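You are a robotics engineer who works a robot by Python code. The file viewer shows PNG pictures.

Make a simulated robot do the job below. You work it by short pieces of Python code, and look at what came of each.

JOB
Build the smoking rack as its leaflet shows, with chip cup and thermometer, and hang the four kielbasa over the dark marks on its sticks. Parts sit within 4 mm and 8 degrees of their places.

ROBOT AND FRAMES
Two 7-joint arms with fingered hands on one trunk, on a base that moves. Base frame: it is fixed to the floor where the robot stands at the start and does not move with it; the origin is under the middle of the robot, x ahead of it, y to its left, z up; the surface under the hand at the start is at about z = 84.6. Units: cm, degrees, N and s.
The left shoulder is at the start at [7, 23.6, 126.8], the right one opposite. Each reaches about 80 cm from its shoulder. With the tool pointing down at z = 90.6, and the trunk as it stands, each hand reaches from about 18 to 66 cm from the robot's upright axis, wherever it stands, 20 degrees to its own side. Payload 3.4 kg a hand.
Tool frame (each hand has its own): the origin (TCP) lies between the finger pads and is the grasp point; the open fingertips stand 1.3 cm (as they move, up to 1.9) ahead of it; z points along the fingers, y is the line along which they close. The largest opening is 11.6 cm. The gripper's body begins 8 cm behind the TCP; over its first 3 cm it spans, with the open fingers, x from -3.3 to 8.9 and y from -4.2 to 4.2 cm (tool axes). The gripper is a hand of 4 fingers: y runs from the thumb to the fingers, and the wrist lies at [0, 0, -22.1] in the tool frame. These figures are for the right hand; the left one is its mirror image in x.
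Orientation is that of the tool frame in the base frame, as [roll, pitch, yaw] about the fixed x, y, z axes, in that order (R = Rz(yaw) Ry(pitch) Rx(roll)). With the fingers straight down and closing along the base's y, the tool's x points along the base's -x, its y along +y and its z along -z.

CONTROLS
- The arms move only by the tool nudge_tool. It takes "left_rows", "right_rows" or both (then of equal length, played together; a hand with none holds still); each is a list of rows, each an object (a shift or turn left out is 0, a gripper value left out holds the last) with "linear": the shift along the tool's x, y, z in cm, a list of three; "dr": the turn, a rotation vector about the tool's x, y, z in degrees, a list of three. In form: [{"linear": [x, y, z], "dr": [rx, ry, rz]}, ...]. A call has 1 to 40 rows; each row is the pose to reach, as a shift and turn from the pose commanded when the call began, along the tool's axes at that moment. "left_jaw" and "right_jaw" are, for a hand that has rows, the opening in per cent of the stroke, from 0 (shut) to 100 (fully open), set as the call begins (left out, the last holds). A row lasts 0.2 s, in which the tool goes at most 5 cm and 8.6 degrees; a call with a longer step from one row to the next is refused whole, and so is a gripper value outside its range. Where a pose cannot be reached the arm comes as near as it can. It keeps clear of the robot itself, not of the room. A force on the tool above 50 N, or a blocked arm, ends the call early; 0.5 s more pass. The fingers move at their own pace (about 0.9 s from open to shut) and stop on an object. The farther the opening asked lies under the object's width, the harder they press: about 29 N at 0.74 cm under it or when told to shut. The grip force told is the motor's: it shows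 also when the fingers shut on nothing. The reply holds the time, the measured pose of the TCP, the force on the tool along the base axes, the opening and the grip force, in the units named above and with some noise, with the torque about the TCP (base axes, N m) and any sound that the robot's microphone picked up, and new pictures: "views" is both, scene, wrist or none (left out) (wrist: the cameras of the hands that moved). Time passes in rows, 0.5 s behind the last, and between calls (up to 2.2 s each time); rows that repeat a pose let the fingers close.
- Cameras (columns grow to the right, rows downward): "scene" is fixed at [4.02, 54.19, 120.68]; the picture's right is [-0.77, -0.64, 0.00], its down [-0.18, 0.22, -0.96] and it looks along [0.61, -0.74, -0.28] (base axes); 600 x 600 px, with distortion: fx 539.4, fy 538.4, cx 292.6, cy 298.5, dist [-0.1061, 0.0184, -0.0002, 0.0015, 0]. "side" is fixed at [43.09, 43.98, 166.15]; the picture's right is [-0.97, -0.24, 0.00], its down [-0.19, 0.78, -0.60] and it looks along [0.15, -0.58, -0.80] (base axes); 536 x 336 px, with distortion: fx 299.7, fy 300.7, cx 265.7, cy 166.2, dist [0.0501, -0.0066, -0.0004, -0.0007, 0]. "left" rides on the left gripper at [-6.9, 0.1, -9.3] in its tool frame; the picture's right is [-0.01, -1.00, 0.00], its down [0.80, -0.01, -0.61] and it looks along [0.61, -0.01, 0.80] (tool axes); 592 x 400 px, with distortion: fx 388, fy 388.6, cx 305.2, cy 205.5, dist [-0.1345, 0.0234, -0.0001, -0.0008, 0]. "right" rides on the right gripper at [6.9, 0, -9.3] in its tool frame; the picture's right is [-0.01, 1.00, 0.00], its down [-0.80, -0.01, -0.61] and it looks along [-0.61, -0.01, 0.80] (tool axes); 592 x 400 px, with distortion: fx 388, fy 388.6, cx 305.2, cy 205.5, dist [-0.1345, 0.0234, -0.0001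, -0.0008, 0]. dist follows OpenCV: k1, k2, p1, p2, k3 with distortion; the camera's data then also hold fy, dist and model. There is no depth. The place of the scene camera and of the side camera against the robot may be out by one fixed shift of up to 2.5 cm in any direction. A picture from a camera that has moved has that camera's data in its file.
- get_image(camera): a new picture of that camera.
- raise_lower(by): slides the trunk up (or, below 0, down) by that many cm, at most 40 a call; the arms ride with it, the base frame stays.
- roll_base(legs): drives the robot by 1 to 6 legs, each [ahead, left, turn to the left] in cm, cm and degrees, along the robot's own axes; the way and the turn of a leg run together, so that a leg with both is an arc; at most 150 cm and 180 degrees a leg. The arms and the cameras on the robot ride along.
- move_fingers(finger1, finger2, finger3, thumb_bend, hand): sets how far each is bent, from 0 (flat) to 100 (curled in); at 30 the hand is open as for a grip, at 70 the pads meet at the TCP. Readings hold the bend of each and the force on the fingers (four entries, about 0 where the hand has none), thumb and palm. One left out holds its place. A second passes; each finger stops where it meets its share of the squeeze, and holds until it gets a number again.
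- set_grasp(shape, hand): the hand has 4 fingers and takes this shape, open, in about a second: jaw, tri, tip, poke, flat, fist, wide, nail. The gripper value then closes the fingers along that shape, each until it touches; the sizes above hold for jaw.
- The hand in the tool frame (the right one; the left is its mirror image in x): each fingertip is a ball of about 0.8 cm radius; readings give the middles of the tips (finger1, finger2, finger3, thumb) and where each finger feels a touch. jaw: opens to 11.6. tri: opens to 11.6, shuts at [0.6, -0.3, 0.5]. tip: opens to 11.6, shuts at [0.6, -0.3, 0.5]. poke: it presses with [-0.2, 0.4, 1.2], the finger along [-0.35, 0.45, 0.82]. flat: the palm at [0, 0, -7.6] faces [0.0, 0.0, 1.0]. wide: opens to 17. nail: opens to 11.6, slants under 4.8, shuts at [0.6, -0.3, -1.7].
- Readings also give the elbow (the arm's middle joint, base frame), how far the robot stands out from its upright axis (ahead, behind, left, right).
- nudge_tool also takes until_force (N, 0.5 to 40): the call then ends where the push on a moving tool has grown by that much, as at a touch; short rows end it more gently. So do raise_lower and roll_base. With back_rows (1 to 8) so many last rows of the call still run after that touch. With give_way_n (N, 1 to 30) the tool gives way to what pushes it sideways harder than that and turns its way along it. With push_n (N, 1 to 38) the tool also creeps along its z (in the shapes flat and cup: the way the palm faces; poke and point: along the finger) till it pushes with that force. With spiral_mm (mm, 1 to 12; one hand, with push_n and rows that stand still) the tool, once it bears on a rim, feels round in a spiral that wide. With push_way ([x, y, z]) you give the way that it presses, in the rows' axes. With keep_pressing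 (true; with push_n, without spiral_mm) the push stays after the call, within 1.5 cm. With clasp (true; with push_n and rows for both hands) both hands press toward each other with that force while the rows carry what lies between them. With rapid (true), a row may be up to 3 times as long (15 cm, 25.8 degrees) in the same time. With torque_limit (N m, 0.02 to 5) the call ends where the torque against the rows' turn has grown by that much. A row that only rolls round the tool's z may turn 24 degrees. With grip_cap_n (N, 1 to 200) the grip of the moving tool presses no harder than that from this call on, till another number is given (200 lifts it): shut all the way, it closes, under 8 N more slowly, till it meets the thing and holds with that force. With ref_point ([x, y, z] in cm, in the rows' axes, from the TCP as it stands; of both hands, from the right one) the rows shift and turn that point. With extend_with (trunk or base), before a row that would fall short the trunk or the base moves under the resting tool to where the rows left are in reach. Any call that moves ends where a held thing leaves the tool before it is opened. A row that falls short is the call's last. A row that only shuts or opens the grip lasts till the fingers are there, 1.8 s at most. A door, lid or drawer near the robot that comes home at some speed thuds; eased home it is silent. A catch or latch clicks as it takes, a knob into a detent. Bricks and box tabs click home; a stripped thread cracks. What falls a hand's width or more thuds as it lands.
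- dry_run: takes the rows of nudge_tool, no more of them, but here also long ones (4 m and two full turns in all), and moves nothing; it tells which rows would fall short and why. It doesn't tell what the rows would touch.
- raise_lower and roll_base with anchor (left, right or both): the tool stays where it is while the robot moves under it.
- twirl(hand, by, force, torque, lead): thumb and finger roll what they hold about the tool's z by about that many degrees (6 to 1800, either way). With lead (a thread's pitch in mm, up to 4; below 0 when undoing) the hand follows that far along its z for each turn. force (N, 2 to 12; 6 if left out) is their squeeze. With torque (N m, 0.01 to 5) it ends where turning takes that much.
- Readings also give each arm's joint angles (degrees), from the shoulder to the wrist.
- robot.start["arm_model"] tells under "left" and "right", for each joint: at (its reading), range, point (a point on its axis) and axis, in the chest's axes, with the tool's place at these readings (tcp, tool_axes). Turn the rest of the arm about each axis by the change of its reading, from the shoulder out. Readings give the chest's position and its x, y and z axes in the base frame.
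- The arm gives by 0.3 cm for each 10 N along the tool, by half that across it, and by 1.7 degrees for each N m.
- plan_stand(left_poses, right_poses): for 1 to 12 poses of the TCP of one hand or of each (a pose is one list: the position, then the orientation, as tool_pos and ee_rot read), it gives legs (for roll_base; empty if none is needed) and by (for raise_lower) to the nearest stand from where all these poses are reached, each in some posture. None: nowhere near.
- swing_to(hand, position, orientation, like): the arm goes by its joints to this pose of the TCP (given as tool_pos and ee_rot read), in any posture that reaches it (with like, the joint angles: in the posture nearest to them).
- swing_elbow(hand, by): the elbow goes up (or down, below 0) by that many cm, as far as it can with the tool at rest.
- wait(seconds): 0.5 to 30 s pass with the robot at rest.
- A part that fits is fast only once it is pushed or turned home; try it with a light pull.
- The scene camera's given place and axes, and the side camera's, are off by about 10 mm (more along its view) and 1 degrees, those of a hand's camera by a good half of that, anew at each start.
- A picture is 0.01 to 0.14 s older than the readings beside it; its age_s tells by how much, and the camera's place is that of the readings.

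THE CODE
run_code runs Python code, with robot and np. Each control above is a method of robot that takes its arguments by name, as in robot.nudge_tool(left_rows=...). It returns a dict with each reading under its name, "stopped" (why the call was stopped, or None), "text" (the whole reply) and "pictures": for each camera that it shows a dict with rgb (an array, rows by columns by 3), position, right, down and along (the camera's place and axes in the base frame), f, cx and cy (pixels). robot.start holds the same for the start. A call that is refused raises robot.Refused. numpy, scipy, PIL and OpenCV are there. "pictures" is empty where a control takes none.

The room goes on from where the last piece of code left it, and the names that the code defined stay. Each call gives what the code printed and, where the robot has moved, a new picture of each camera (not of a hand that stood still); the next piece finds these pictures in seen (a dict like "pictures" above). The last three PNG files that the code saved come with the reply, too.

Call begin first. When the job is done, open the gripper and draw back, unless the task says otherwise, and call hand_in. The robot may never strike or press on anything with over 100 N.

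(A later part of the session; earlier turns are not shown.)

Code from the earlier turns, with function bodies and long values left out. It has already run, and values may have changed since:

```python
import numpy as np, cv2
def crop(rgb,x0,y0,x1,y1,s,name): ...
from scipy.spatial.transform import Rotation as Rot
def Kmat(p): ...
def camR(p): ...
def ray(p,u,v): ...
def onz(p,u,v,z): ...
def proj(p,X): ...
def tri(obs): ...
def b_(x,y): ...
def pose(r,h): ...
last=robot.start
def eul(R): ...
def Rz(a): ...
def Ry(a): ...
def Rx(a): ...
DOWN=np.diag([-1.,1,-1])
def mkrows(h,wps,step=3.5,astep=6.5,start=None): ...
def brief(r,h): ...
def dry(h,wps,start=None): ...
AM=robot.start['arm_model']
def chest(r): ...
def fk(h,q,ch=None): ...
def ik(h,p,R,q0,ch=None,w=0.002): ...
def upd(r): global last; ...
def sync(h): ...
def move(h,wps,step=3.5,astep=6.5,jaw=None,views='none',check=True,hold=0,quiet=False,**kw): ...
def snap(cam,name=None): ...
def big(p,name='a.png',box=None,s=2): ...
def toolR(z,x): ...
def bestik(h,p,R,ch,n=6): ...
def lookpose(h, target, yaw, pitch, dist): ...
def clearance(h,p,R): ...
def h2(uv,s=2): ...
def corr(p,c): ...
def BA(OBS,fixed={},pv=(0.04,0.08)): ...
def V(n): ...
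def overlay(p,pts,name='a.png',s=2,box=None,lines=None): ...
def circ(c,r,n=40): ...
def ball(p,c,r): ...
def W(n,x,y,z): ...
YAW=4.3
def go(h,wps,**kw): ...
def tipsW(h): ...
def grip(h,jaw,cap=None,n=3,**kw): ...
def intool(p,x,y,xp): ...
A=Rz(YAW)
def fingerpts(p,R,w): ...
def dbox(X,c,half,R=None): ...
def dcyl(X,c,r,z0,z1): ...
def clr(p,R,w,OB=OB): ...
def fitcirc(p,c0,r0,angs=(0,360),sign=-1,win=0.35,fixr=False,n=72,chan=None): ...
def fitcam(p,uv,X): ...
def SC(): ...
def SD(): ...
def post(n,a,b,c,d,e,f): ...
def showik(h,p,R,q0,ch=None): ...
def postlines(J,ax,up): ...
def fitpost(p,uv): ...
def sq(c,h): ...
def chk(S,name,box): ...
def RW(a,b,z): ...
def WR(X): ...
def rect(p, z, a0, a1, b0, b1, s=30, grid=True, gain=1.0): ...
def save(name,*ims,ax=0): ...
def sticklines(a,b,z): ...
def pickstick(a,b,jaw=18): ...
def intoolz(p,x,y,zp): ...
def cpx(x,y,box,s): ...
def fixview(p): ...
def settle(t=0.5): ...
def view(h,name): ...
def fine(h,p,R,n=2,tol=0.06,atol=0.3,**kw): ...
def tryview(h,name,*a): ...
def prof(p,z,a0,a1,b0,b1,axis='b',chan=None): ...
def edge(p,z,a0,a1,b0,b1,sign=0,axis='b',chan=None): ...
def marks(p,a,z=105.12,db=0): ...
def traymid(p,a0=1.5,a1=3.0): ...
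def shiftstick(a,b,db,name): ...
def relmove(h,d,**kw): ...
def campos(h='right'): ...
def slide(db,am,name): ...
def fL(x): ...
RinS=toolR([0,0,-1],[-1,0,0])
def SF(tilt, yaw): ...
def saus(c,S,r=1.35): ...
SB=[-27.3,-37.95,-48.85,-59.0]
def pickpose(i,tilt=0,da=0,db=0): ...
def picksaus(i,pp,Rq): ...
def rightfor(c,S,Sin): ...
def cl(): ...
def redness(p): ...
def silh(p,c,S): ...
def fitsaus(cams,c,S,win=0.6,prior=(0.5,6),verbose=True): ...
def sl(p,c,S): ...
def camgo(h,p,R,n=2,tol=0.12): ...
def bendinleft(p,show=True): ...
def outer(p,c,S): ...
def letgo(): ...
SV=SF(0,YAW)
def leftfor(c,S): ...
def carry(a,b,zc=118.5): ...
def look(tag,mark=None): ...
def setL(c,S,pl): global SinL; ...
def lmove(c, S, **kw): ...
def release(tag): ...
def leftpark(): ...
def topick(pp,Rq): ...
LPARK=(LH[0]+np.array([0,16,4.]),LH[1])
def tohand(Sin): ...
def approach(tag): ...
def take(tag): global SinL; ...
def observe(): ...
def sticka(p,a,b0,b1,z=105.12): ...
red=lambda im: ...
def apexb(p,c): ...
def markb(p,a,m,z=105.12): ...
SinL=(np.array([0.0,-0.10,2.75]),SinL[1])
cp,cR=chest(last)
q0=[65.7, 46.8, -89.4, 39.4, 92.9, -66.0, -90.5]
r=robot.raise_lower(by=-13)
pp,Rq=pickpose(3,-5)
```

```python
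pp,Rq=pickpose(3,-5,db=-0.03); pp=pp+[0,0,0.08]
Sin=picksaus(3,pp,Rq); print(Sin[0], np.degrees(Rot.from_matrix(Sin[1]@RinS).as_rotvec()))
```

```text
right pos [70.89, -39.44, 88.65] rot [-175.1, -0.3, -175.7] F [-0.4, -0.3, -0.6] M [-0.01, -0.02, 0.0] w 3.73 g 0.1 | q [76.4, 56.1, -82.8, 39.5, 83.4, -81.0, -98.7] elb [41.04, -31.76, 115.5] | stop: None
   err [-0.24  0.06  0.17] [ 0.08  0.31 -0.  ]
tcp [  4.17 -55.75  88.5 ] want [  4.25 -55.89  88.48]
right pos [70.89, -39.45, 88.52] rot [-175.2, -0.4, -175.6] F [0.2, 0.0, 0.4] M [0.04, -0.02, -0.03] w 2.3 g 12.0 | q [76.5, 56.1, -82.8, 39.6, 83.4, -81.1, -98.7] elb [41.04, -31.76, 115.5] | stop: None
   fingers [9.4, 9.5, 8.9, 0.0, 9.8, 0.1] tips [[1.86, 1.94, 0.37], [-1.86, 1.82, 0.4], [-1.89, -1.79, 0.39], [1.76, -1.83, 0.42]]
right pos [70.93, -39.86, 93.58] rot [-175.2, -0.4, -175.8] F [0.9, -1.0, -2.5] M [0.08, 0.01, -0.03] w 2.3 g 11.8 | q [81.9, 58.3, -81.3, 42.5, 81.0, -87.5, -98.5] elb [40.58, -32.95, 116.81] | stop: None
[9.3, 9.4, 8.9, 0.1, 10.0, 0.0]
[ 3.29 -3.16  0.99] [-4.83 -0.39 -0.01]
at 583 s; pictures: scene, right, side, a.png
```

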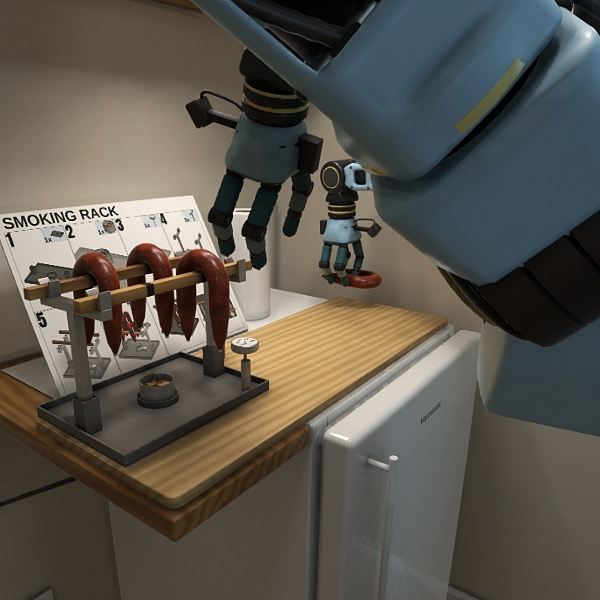

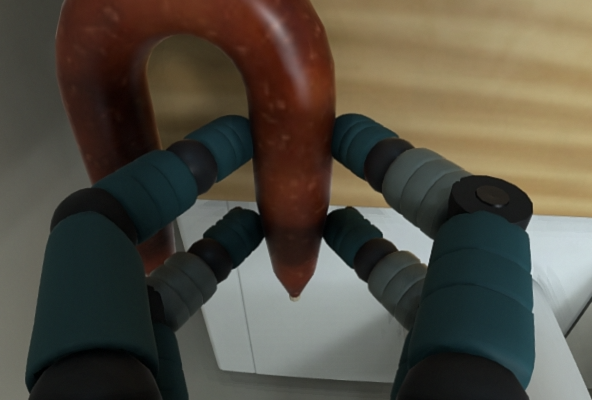

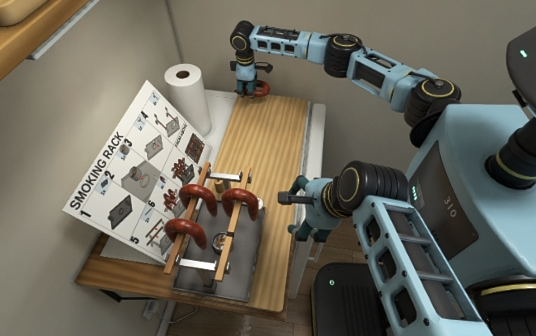

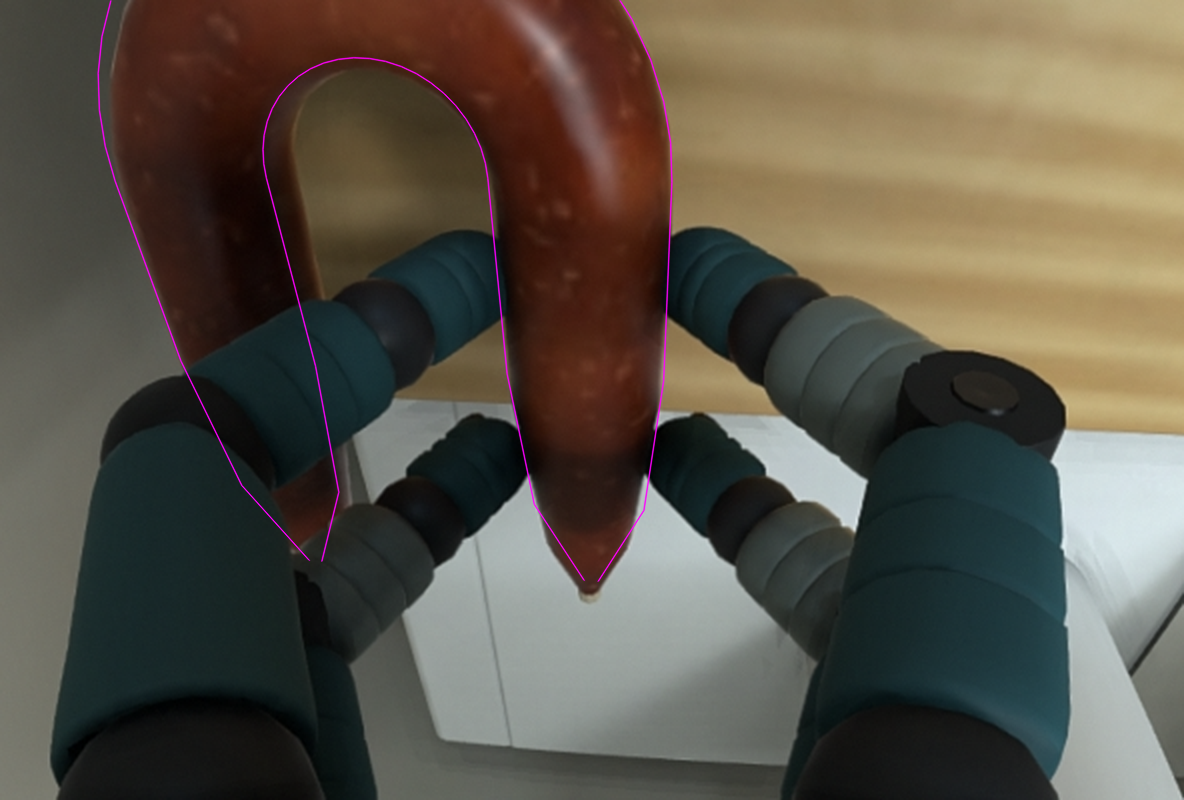

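```python
go('right',([67,-28,94],A@DOWN),step=2,quiet=True)
r=robot.raise_lower(by=12); upd(r); print(r['stopped'], last['chest position']); settle(); brief(last,'right'); brief(last,'left'); print(last['right_finger forces'])
view('right','u3k'); p=V('u3k')
S0=(np.array([3.29,-3.02,1.1]),Rx(-8)@RinS.T)
c,S=fitsaus([(p,0.05)],p['tp']+p['tR']@S0[0],p['tR']@S0[1],prior=(0.3,3))
Sin=(p['tR'].T@(c-p['tp']),p['tR'].T@S); print(Sin[0], np.degrees(Rot.from_matrix(Sin[1]@RinS).as_rotvec()))
overlay(p,[],lines=sl(p,c,S))
```

```text
None [8.57, 6.76, 130.97]
right pos [67.2, -28.0, 106.41] rot [-179.9, 0.3, -175.9] F [0.7, -0.1, -0.9] M [0.06, -0.01, -0.01] w 2.3 g 12.0 | q [82.6, 68.1, -83.9, 77.3, 87.2, -88.2, -73.4] elb [37.25, -36.12, 129.59] | stop: None
left pos [43.83, 14.55, 124.29] rot [-159.0, 17.1, -161.7] F [-0.3, 0.4, -0.6] M [-0.02, 0.02, -0.01] w 5.25 g 0.1 | q [137.3, 36.3, -105.1, 128.7, -70.3, 59.0, 3.8] elb [23.66, 48.71, 147.84] | stop: None
[9.6, 9.6, 9.5, 0.0, 9.8, 0.0]
fit [ 0.24 -0.07 -0.31 -3.13 -0.15 -0.25] [63] med 0.38
[ 3.06 -3.11  1.41] [-4.87  0.07  0.25]
at 588 s; pictures: scene, right, left, side, a.png
```

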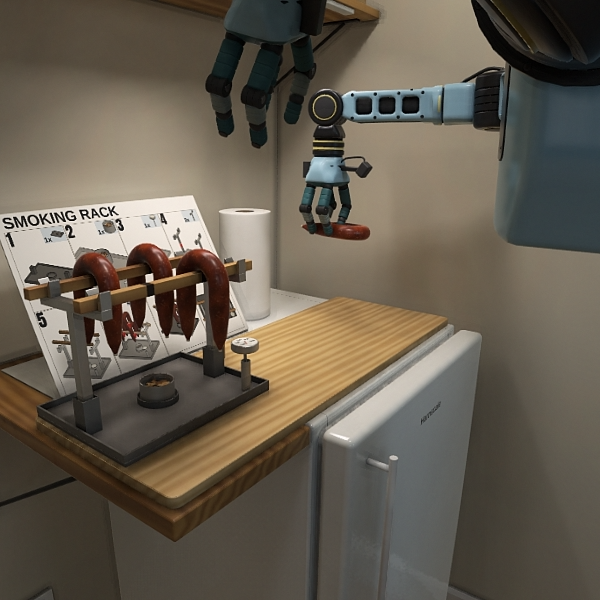

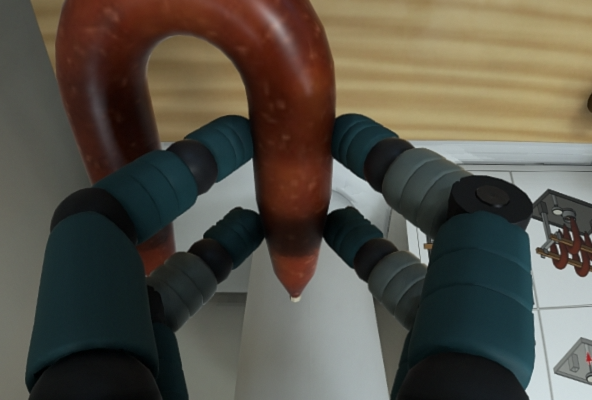

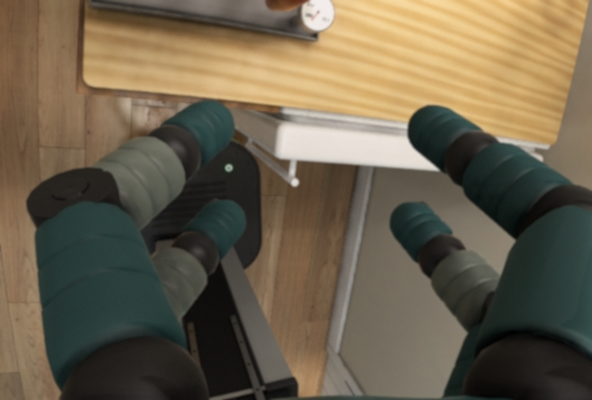

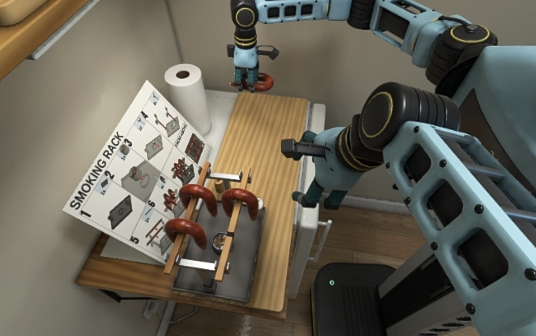

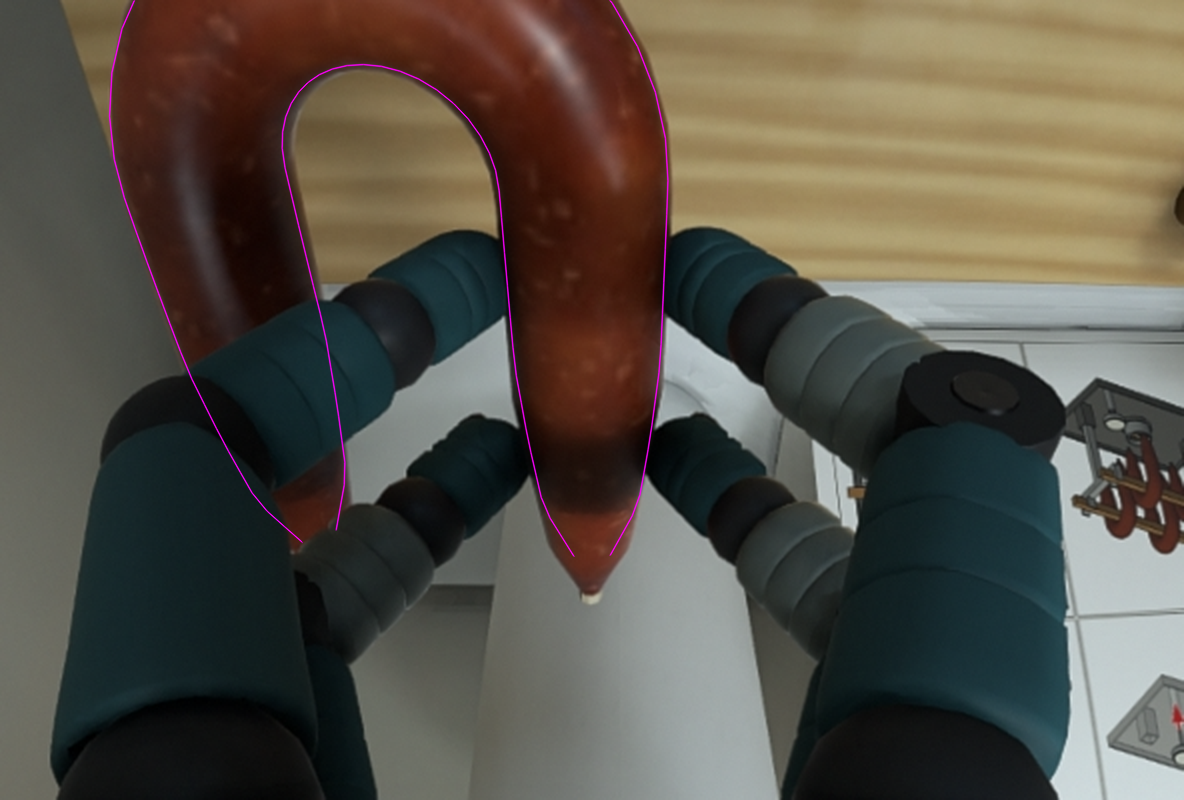

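```python
Sin=(np.array([3.25,-3.07,1.15]),Rx(-6)@RinS.T)
go('left',LPARK,quiet=True)
tohand(Sin)
c,S=approach('h4')
```

```text
right pos [48.51, -3.21, 115.63] rot [-174.0, -70.0, 102.0] F [-0.4, 0.7, -2.5] M [0.04, -0.05, -0.04] w 2.39 g 12.2 | q [68.4, 84.4, -82.1, 112.9, 156.0, -65.0, -1.9] elb [30.35, -39.98, 130.0] | stop: None
   err [ 0.01 -0.03 -0.1 ] [-0. -0.  0.]
fit [ 0.01 -0.15 -0.18 -1.24 -0.25 -0.67] [56, 79] med 0.66
fit [ 0.03 -0.03 -0.    4.37  2.66  1.43] [61, 24, 68] med 0.66
camgo err [ 0.02 -0.05 -0.15] 0.32 F [-0.7, -0.1, -0.6]
bend centre in left tool [ 0.62 -0.2   4.23] rows 29.2 250.8 pts [-2.45 -0.2   3.77] [ 1.66 -0.19  1.31]
at 606 s; pictures: scene, right, left, side, b.png, a.png, c.png
```

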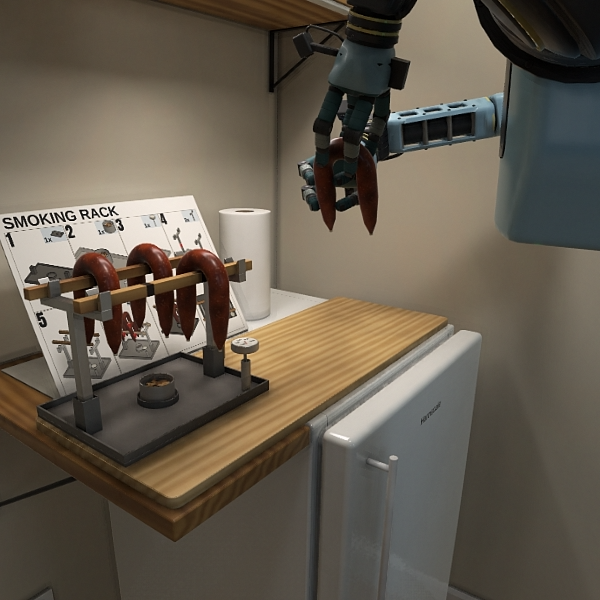

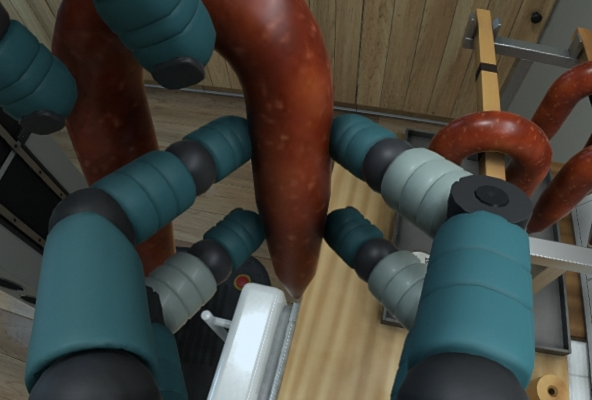

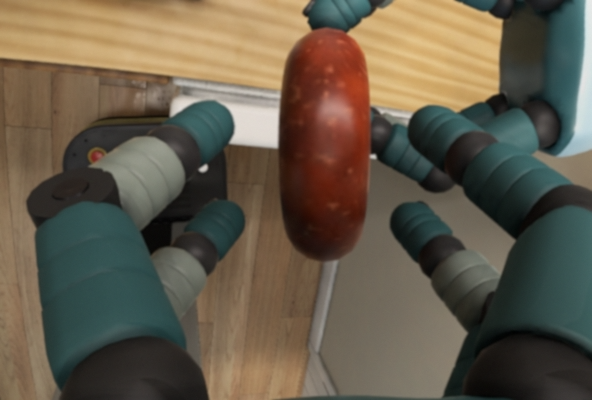

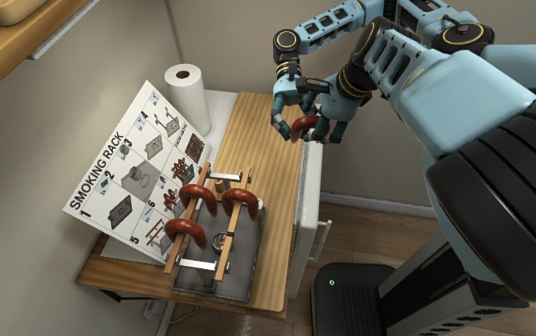

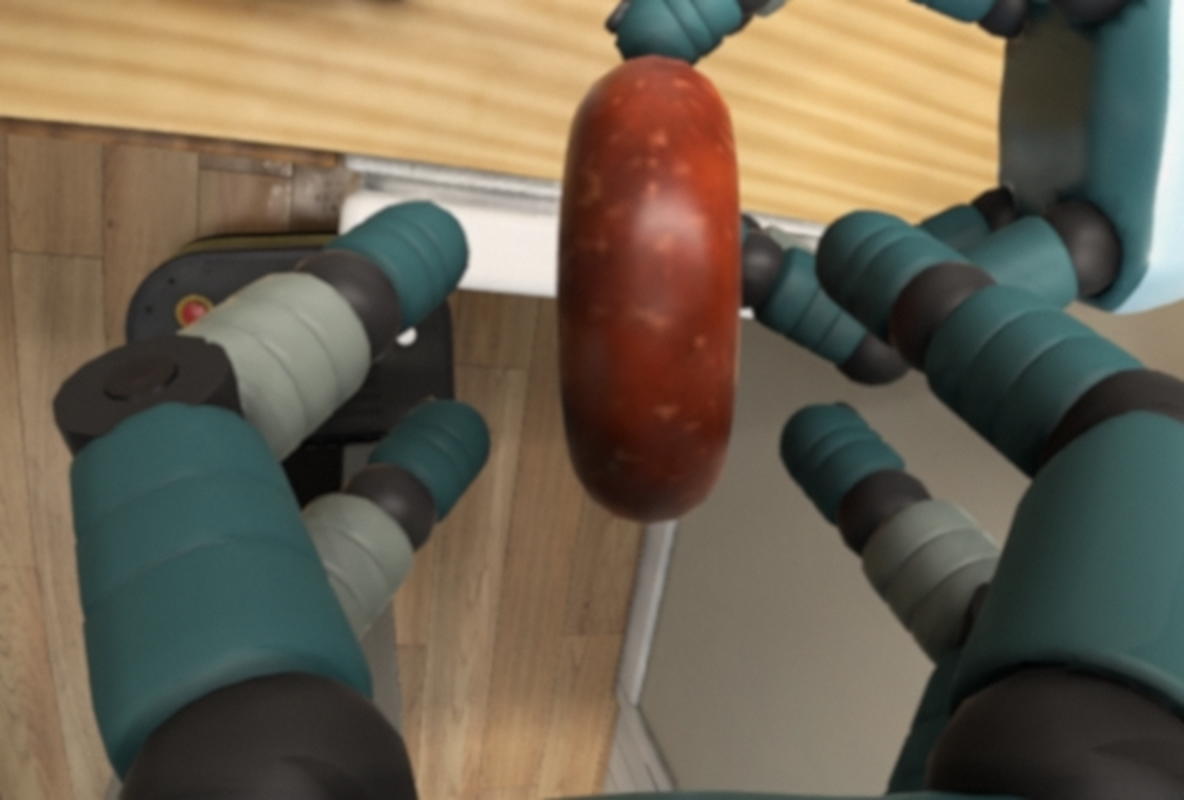

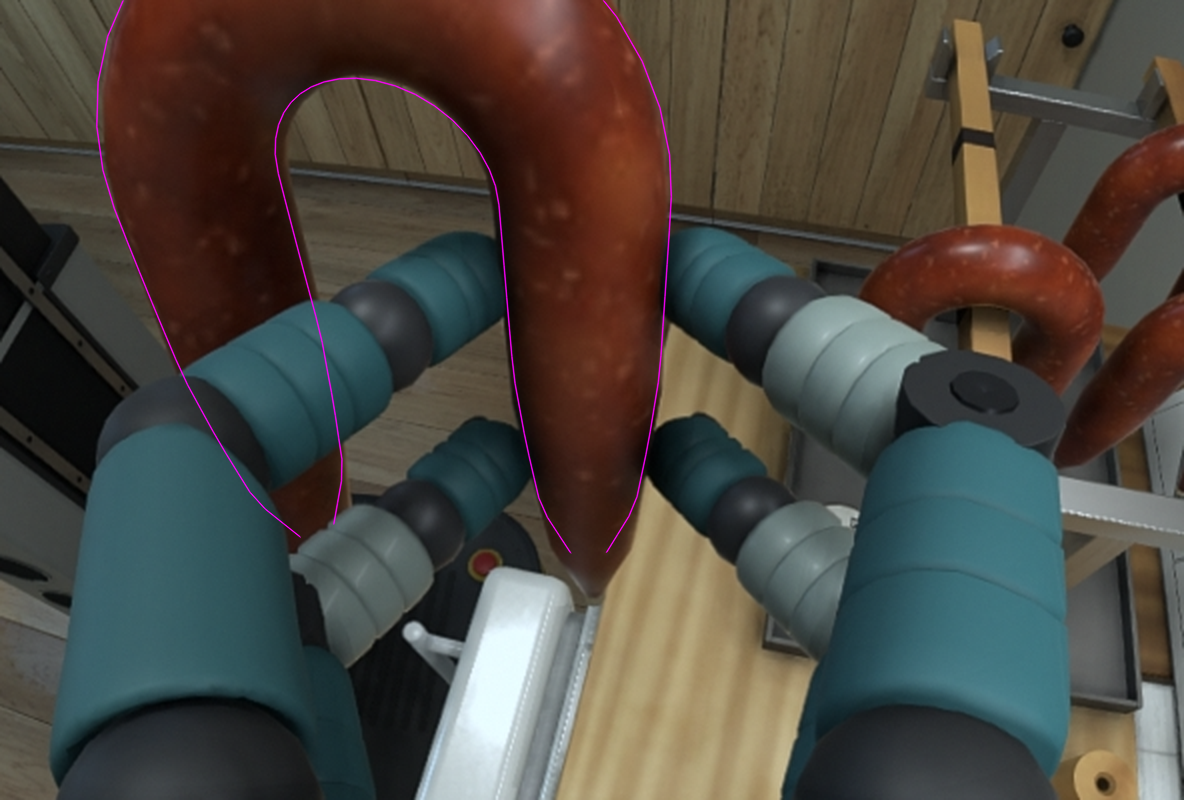

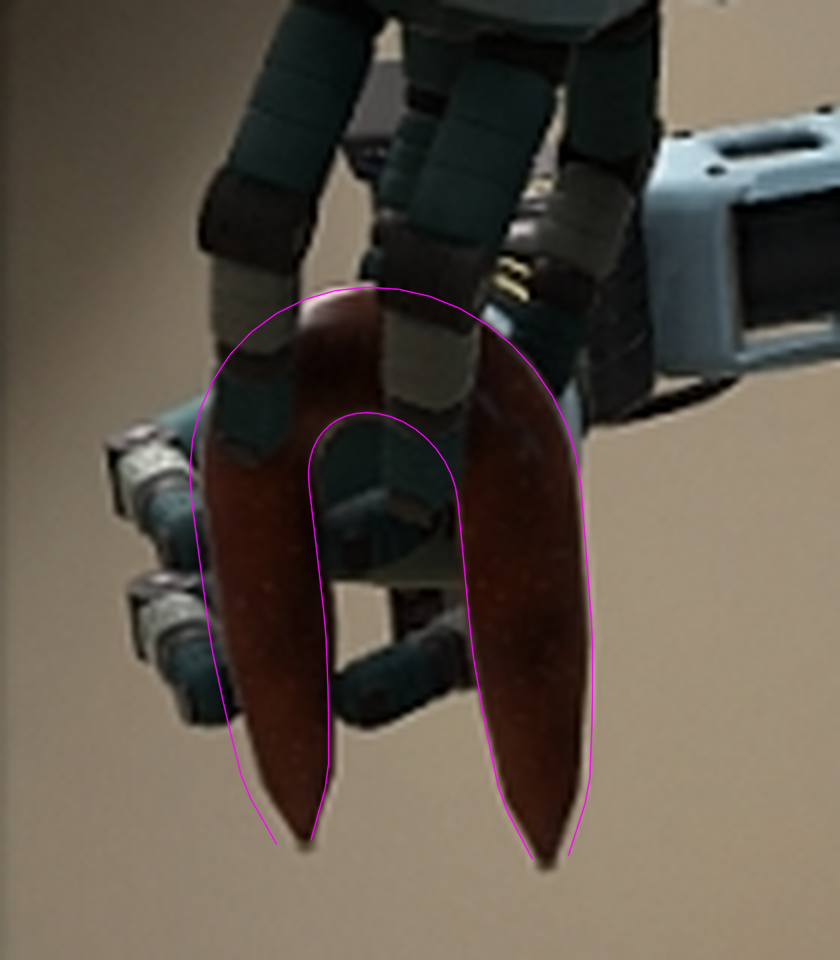

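```python
take('t4'); observe(); settle(); print(last['left_finger forces'], last['left_width'], last['left_force'])
assert min(np.array(last['left_finger forces'])[[0,1,2,4]])>6
Z4=SinL[0].copy()
go('left',[leftfor([46,6,119.5],SF(5,10)),leftfor(RW(-12,4.5,119),SV),leftfor(RW(-4.8,4.48,118.5),SV)],step=2.5,astep=5,quiet=True)
go('left',leftfor(RW(-4.8,4.48,115.7),SV),step=1.5)
c,S,pl,p=look('c4',mark=[RW(-4.8,4.48,105.3)]); print(pl['tR'].T@(c-pl['tp']), sticka(p,-4.8,-11,-8,105.25), sticka(p,-4.8,6,9,105.25))
```

```text
left pos [44.4, -1.48, 120.67] rot [-162.9, 16.0, -162.1] F [0.3, -2.8, -0.2] M [-0.08, 0.03, 0.0] w 2.49 g 11.9 | q [135.3, -2.1, -102.4, 104.6, -68.7, 56.3, 17.3] elb [30.17, 31.62, 149.79] | stop: None
   fingers [9.8, 7.6, 10.3, 0.0, 8.9, 0.1] tips [[-1.85, 1.85, 0.38], [1.93, 1.71, 0.47], [1.95, -2.01, 0.41], [-1.83, -1.85, 0.26]]
right pos [48.57, -3.26, 115.46] rot [-173.8, -70.2, 101.8] F [-0.5, -0.3, -0.1] M [0.03, -0.04, -0.01] w 3.75 g 0.0 | q [68.7, 84.4, -81.8, 113.0, 156.0, -65.1, -1.2] elb [30.35, -40.2, 129.59] | stop: None
   fingers [0.1, 0.0, 0.0, 0.0, 0.0, 0.0] tips [[1.94, 2.61, 0.44], [-1.85, 2.55, 0.4], [-1.83, -2.59, 0.36], [1.86, -2.62, 0.43]]
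left [9.7, 7.7, 8.6, 0.0, 8.3, 0.0] [0.1, 0.6, 0.3]
fit [-0.22  0.01 -0.03  2.25 -1.4  -1.59] [70, 24, 62] med 0.47
[0.1  0.07 2.65] [ 2.78 -1.26  2.55]
[9.8, 7.8, 8.6, 0.0, 8.2, 0.1] 2.44 [-0.6, 0.8, 0.1]
left pos [56.8, 19.63, 118.18] rot [177.7, 16.7, -173.2] F [-0.3, 0.4, -1.6] M [0.0, 0.01, -0.02] w 2.44 g 12.2 | q [126.1, 16.7, -115.9, 96.3, -73.1, 69.5, -22.5] elb [31.13, 41.19, 145.88] | stop: None
   err [-0.14 -0.15 -0.08] [ 0.3   0.12 -0.1 ]
fit [ 0.07 -0.13  0.71 -2.14 -0.91  1.67] [27, 23, 66] med 0.53
centre [ -5.06   4.29 116.35] rot vs plumb [-1.94 -0.5   1.56] F [-0.2, 0.1, -1.8]
[-0.15 -0.04  1.97] (np.float64(-4.11), np.float64(-5.47)) (np.float64(-3.99), np.float64(-5.35))
at 622 s; pictures: scene, right, left, side, a.png, b.png, c.png
```

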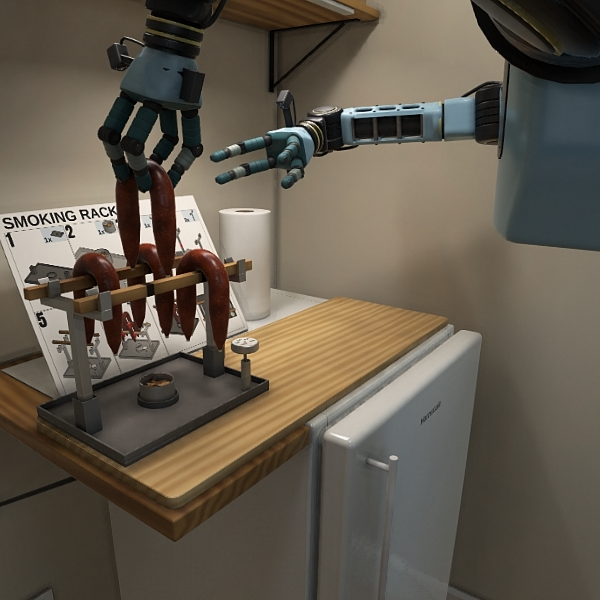

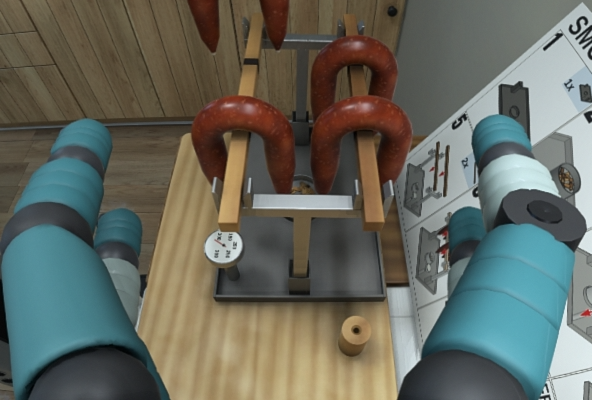

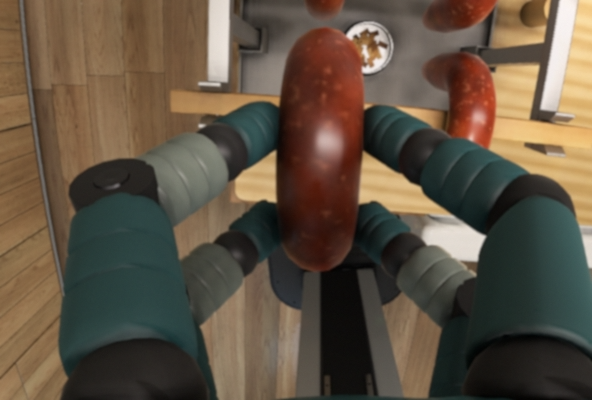

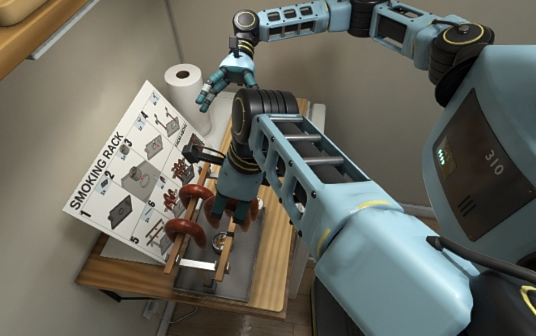

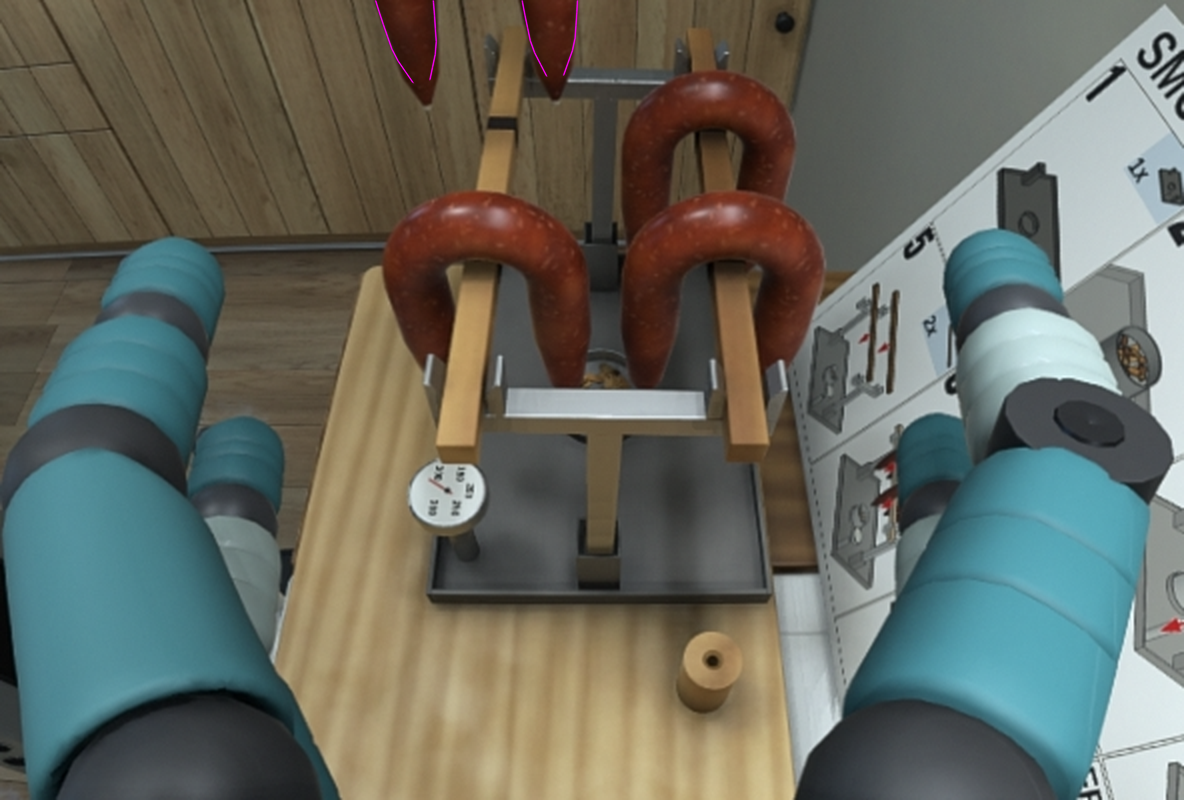

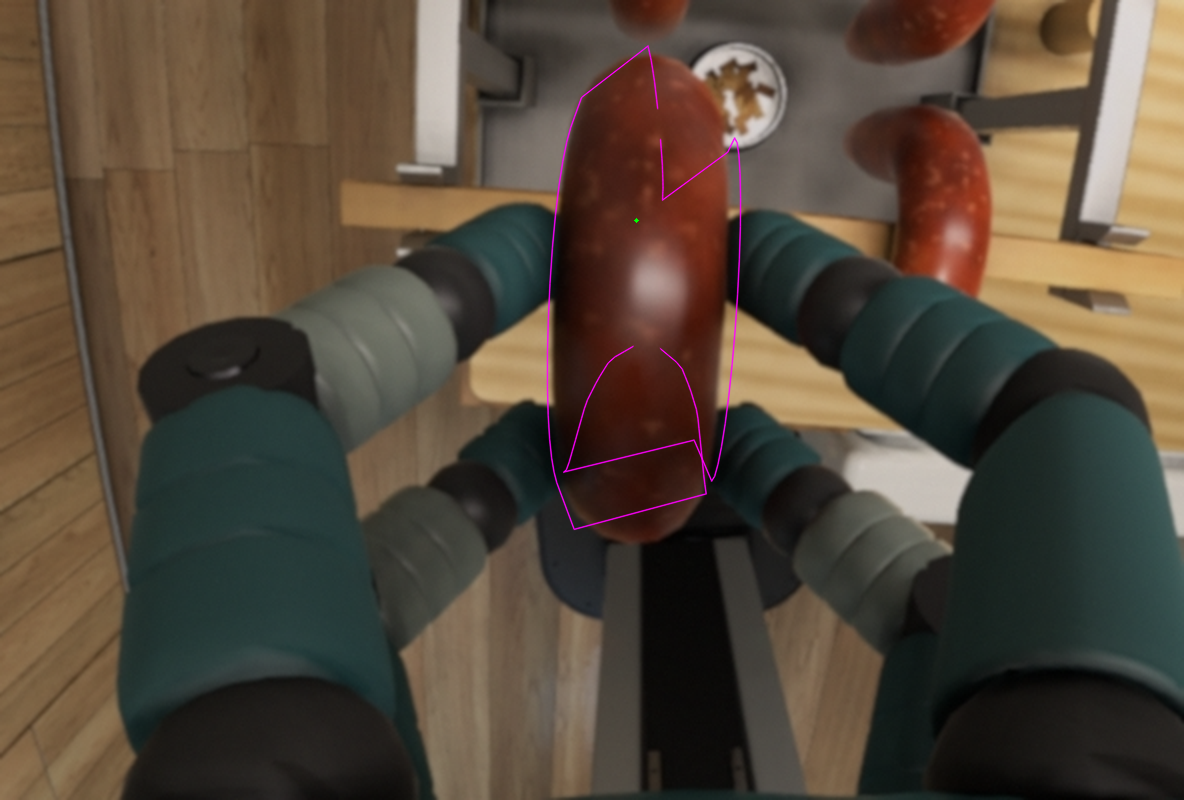

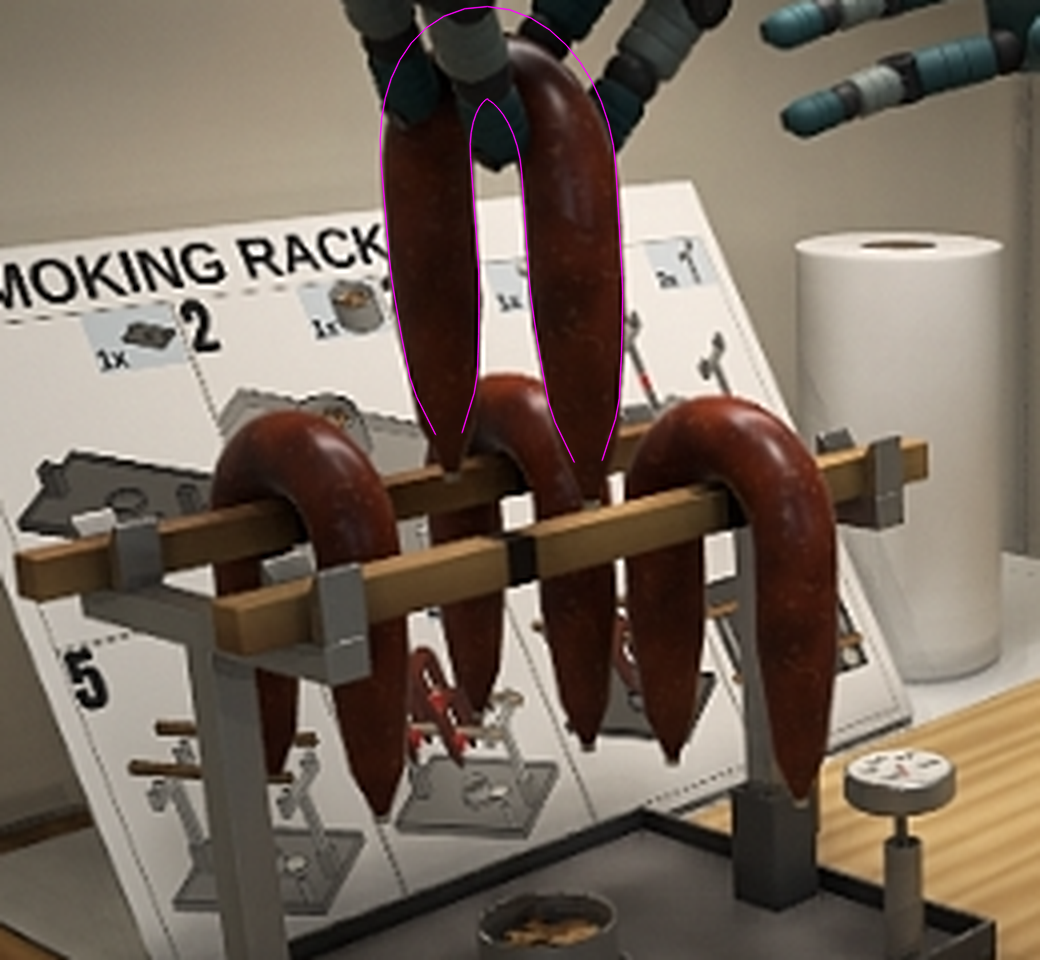

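```python
Rfit=pl['tR'].T@S
Rm=Rot.from_matrix([Rfit,SinL[1]]).mean().as_matrix()
SinL=(np.array([0.02,0.03,2.65]),Rm)
r=lmove(RW(-4.8,4.48,114),SV,step=1,until_force=3); print(r['stopped'])
r=lmove(RW(-4.8,4.48,105.2),SV,step=0.7,until_force=3); print(r['stopped'])
c,S,pl,p=look('d4',mark=[RW(-4.8,4.48,105.25),RW(-4.8,13.98,105.25)])
print('apex',apexb(pl,c)); print('stick a',sticka(p,-4.8,-11,-8,105.25))
save('b.png',rect(pl,105.25,-11,2,-6,16,48))
```

```text
None
None
fit [-0.07 -0.14 -0.04 -1.75 -1.08  1.05] [50, 24, 57] med 0.66
centre [ -4.81   4.59 105.13] rot vs plumb [-1.73 -0.76  0.96] F [0.1, -0.2, -2.1]
apex (np.float64(4.698822914658521), np.float64(2.4400000000000004))
stick a (np.float64(-4.09), np.float64(-5.47))
at 630 s; pictures: scene, left, side, a.png, c.png, b.png
```

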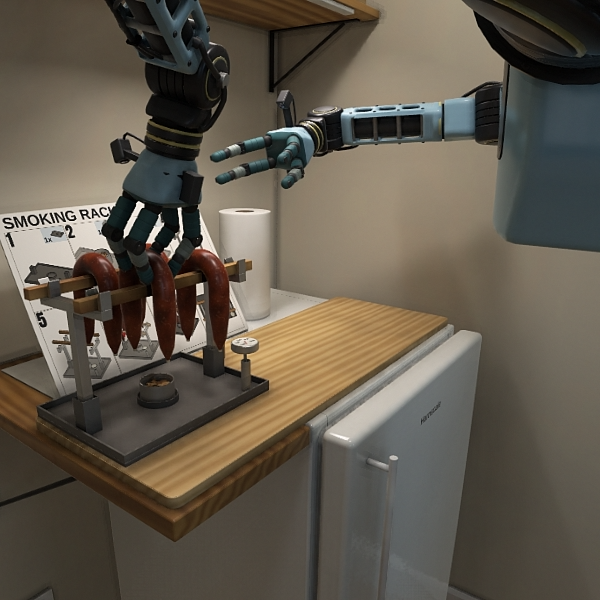

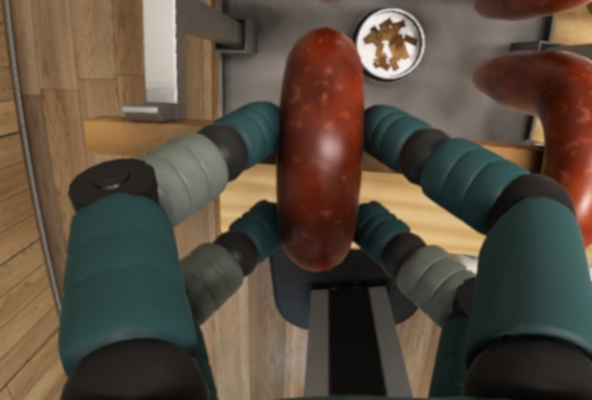

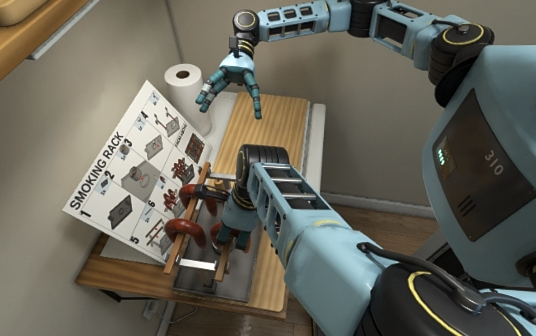

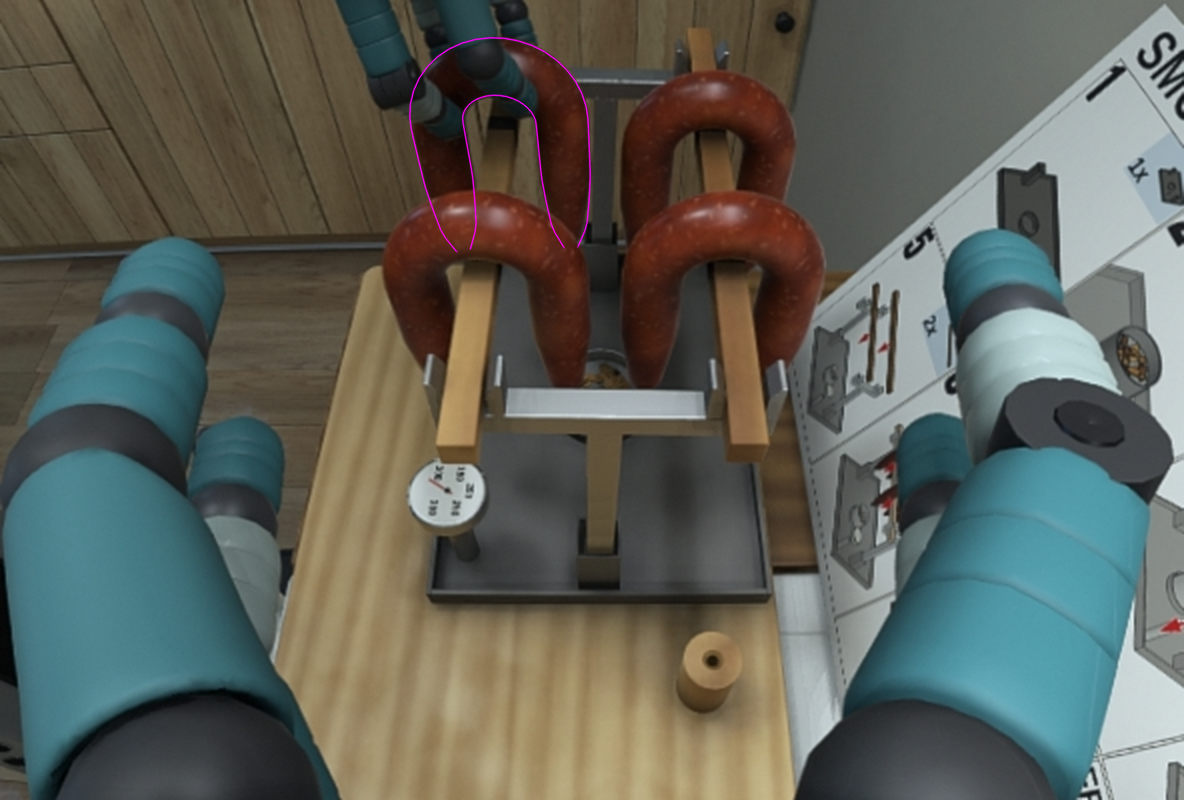

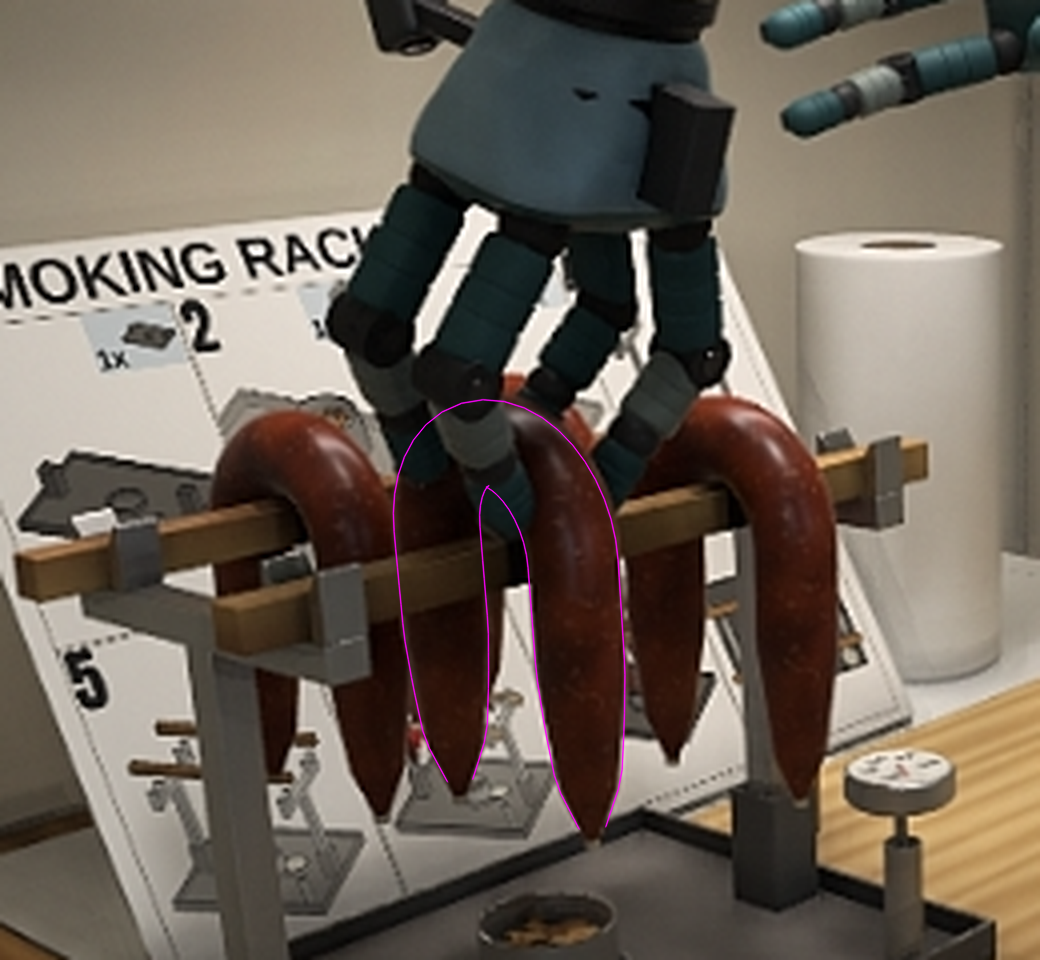

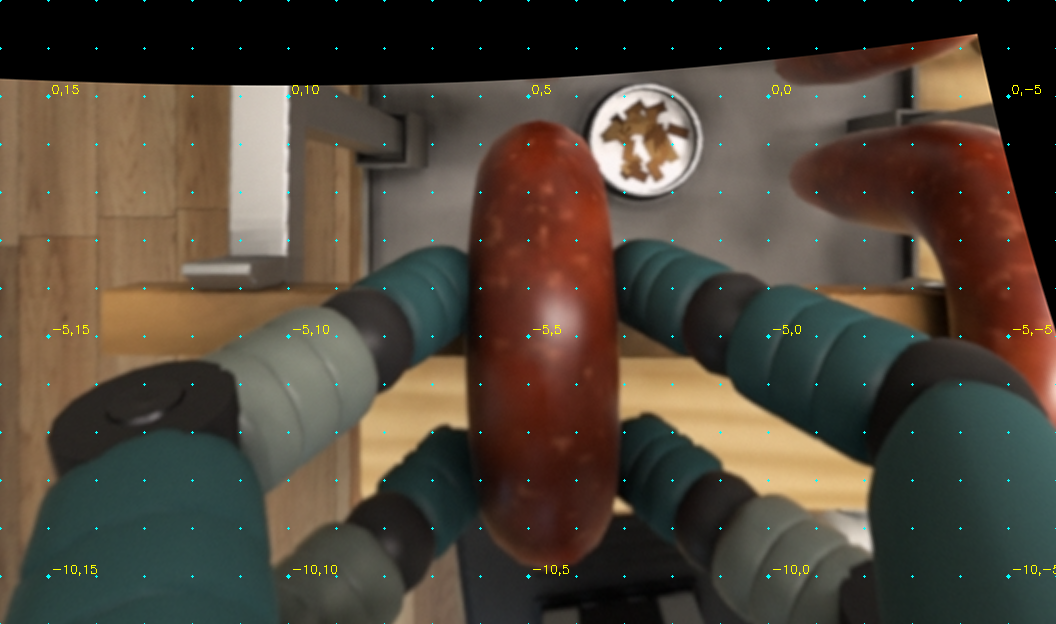

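```python
def endb(p,a,z): 
    x,v=prof(p,z,a-0.3,a+0.3,13.2,14.8,'b'); return x,v
setL(c,S,pl)
r=lmove(RW(-4.82,4.42,104.8),SV,step=0.2,until_force=3); print(r['stopped']); settle()
c,S,pl,p=look('e4'); print('apex',apexb(pl,c))
save('b.png',rect(pl,105.25,-9,0,-2,16,60))
```

```text
None
fit [ 0.03  0.02 -0.    0.   -0.05  0.04] [48, 24, 61] med 0.68
centre [ -4.66   4.31 104.85] rot vs plumb [-0.19 -0.14 -0.01] F [0.4, -0.9, -2.5]
apex (np.float64(4.340538675016921), np.float64(2.4400000000000004))
at 633 s; pictures: scene, left, side, a.png, c.png, b.png
```

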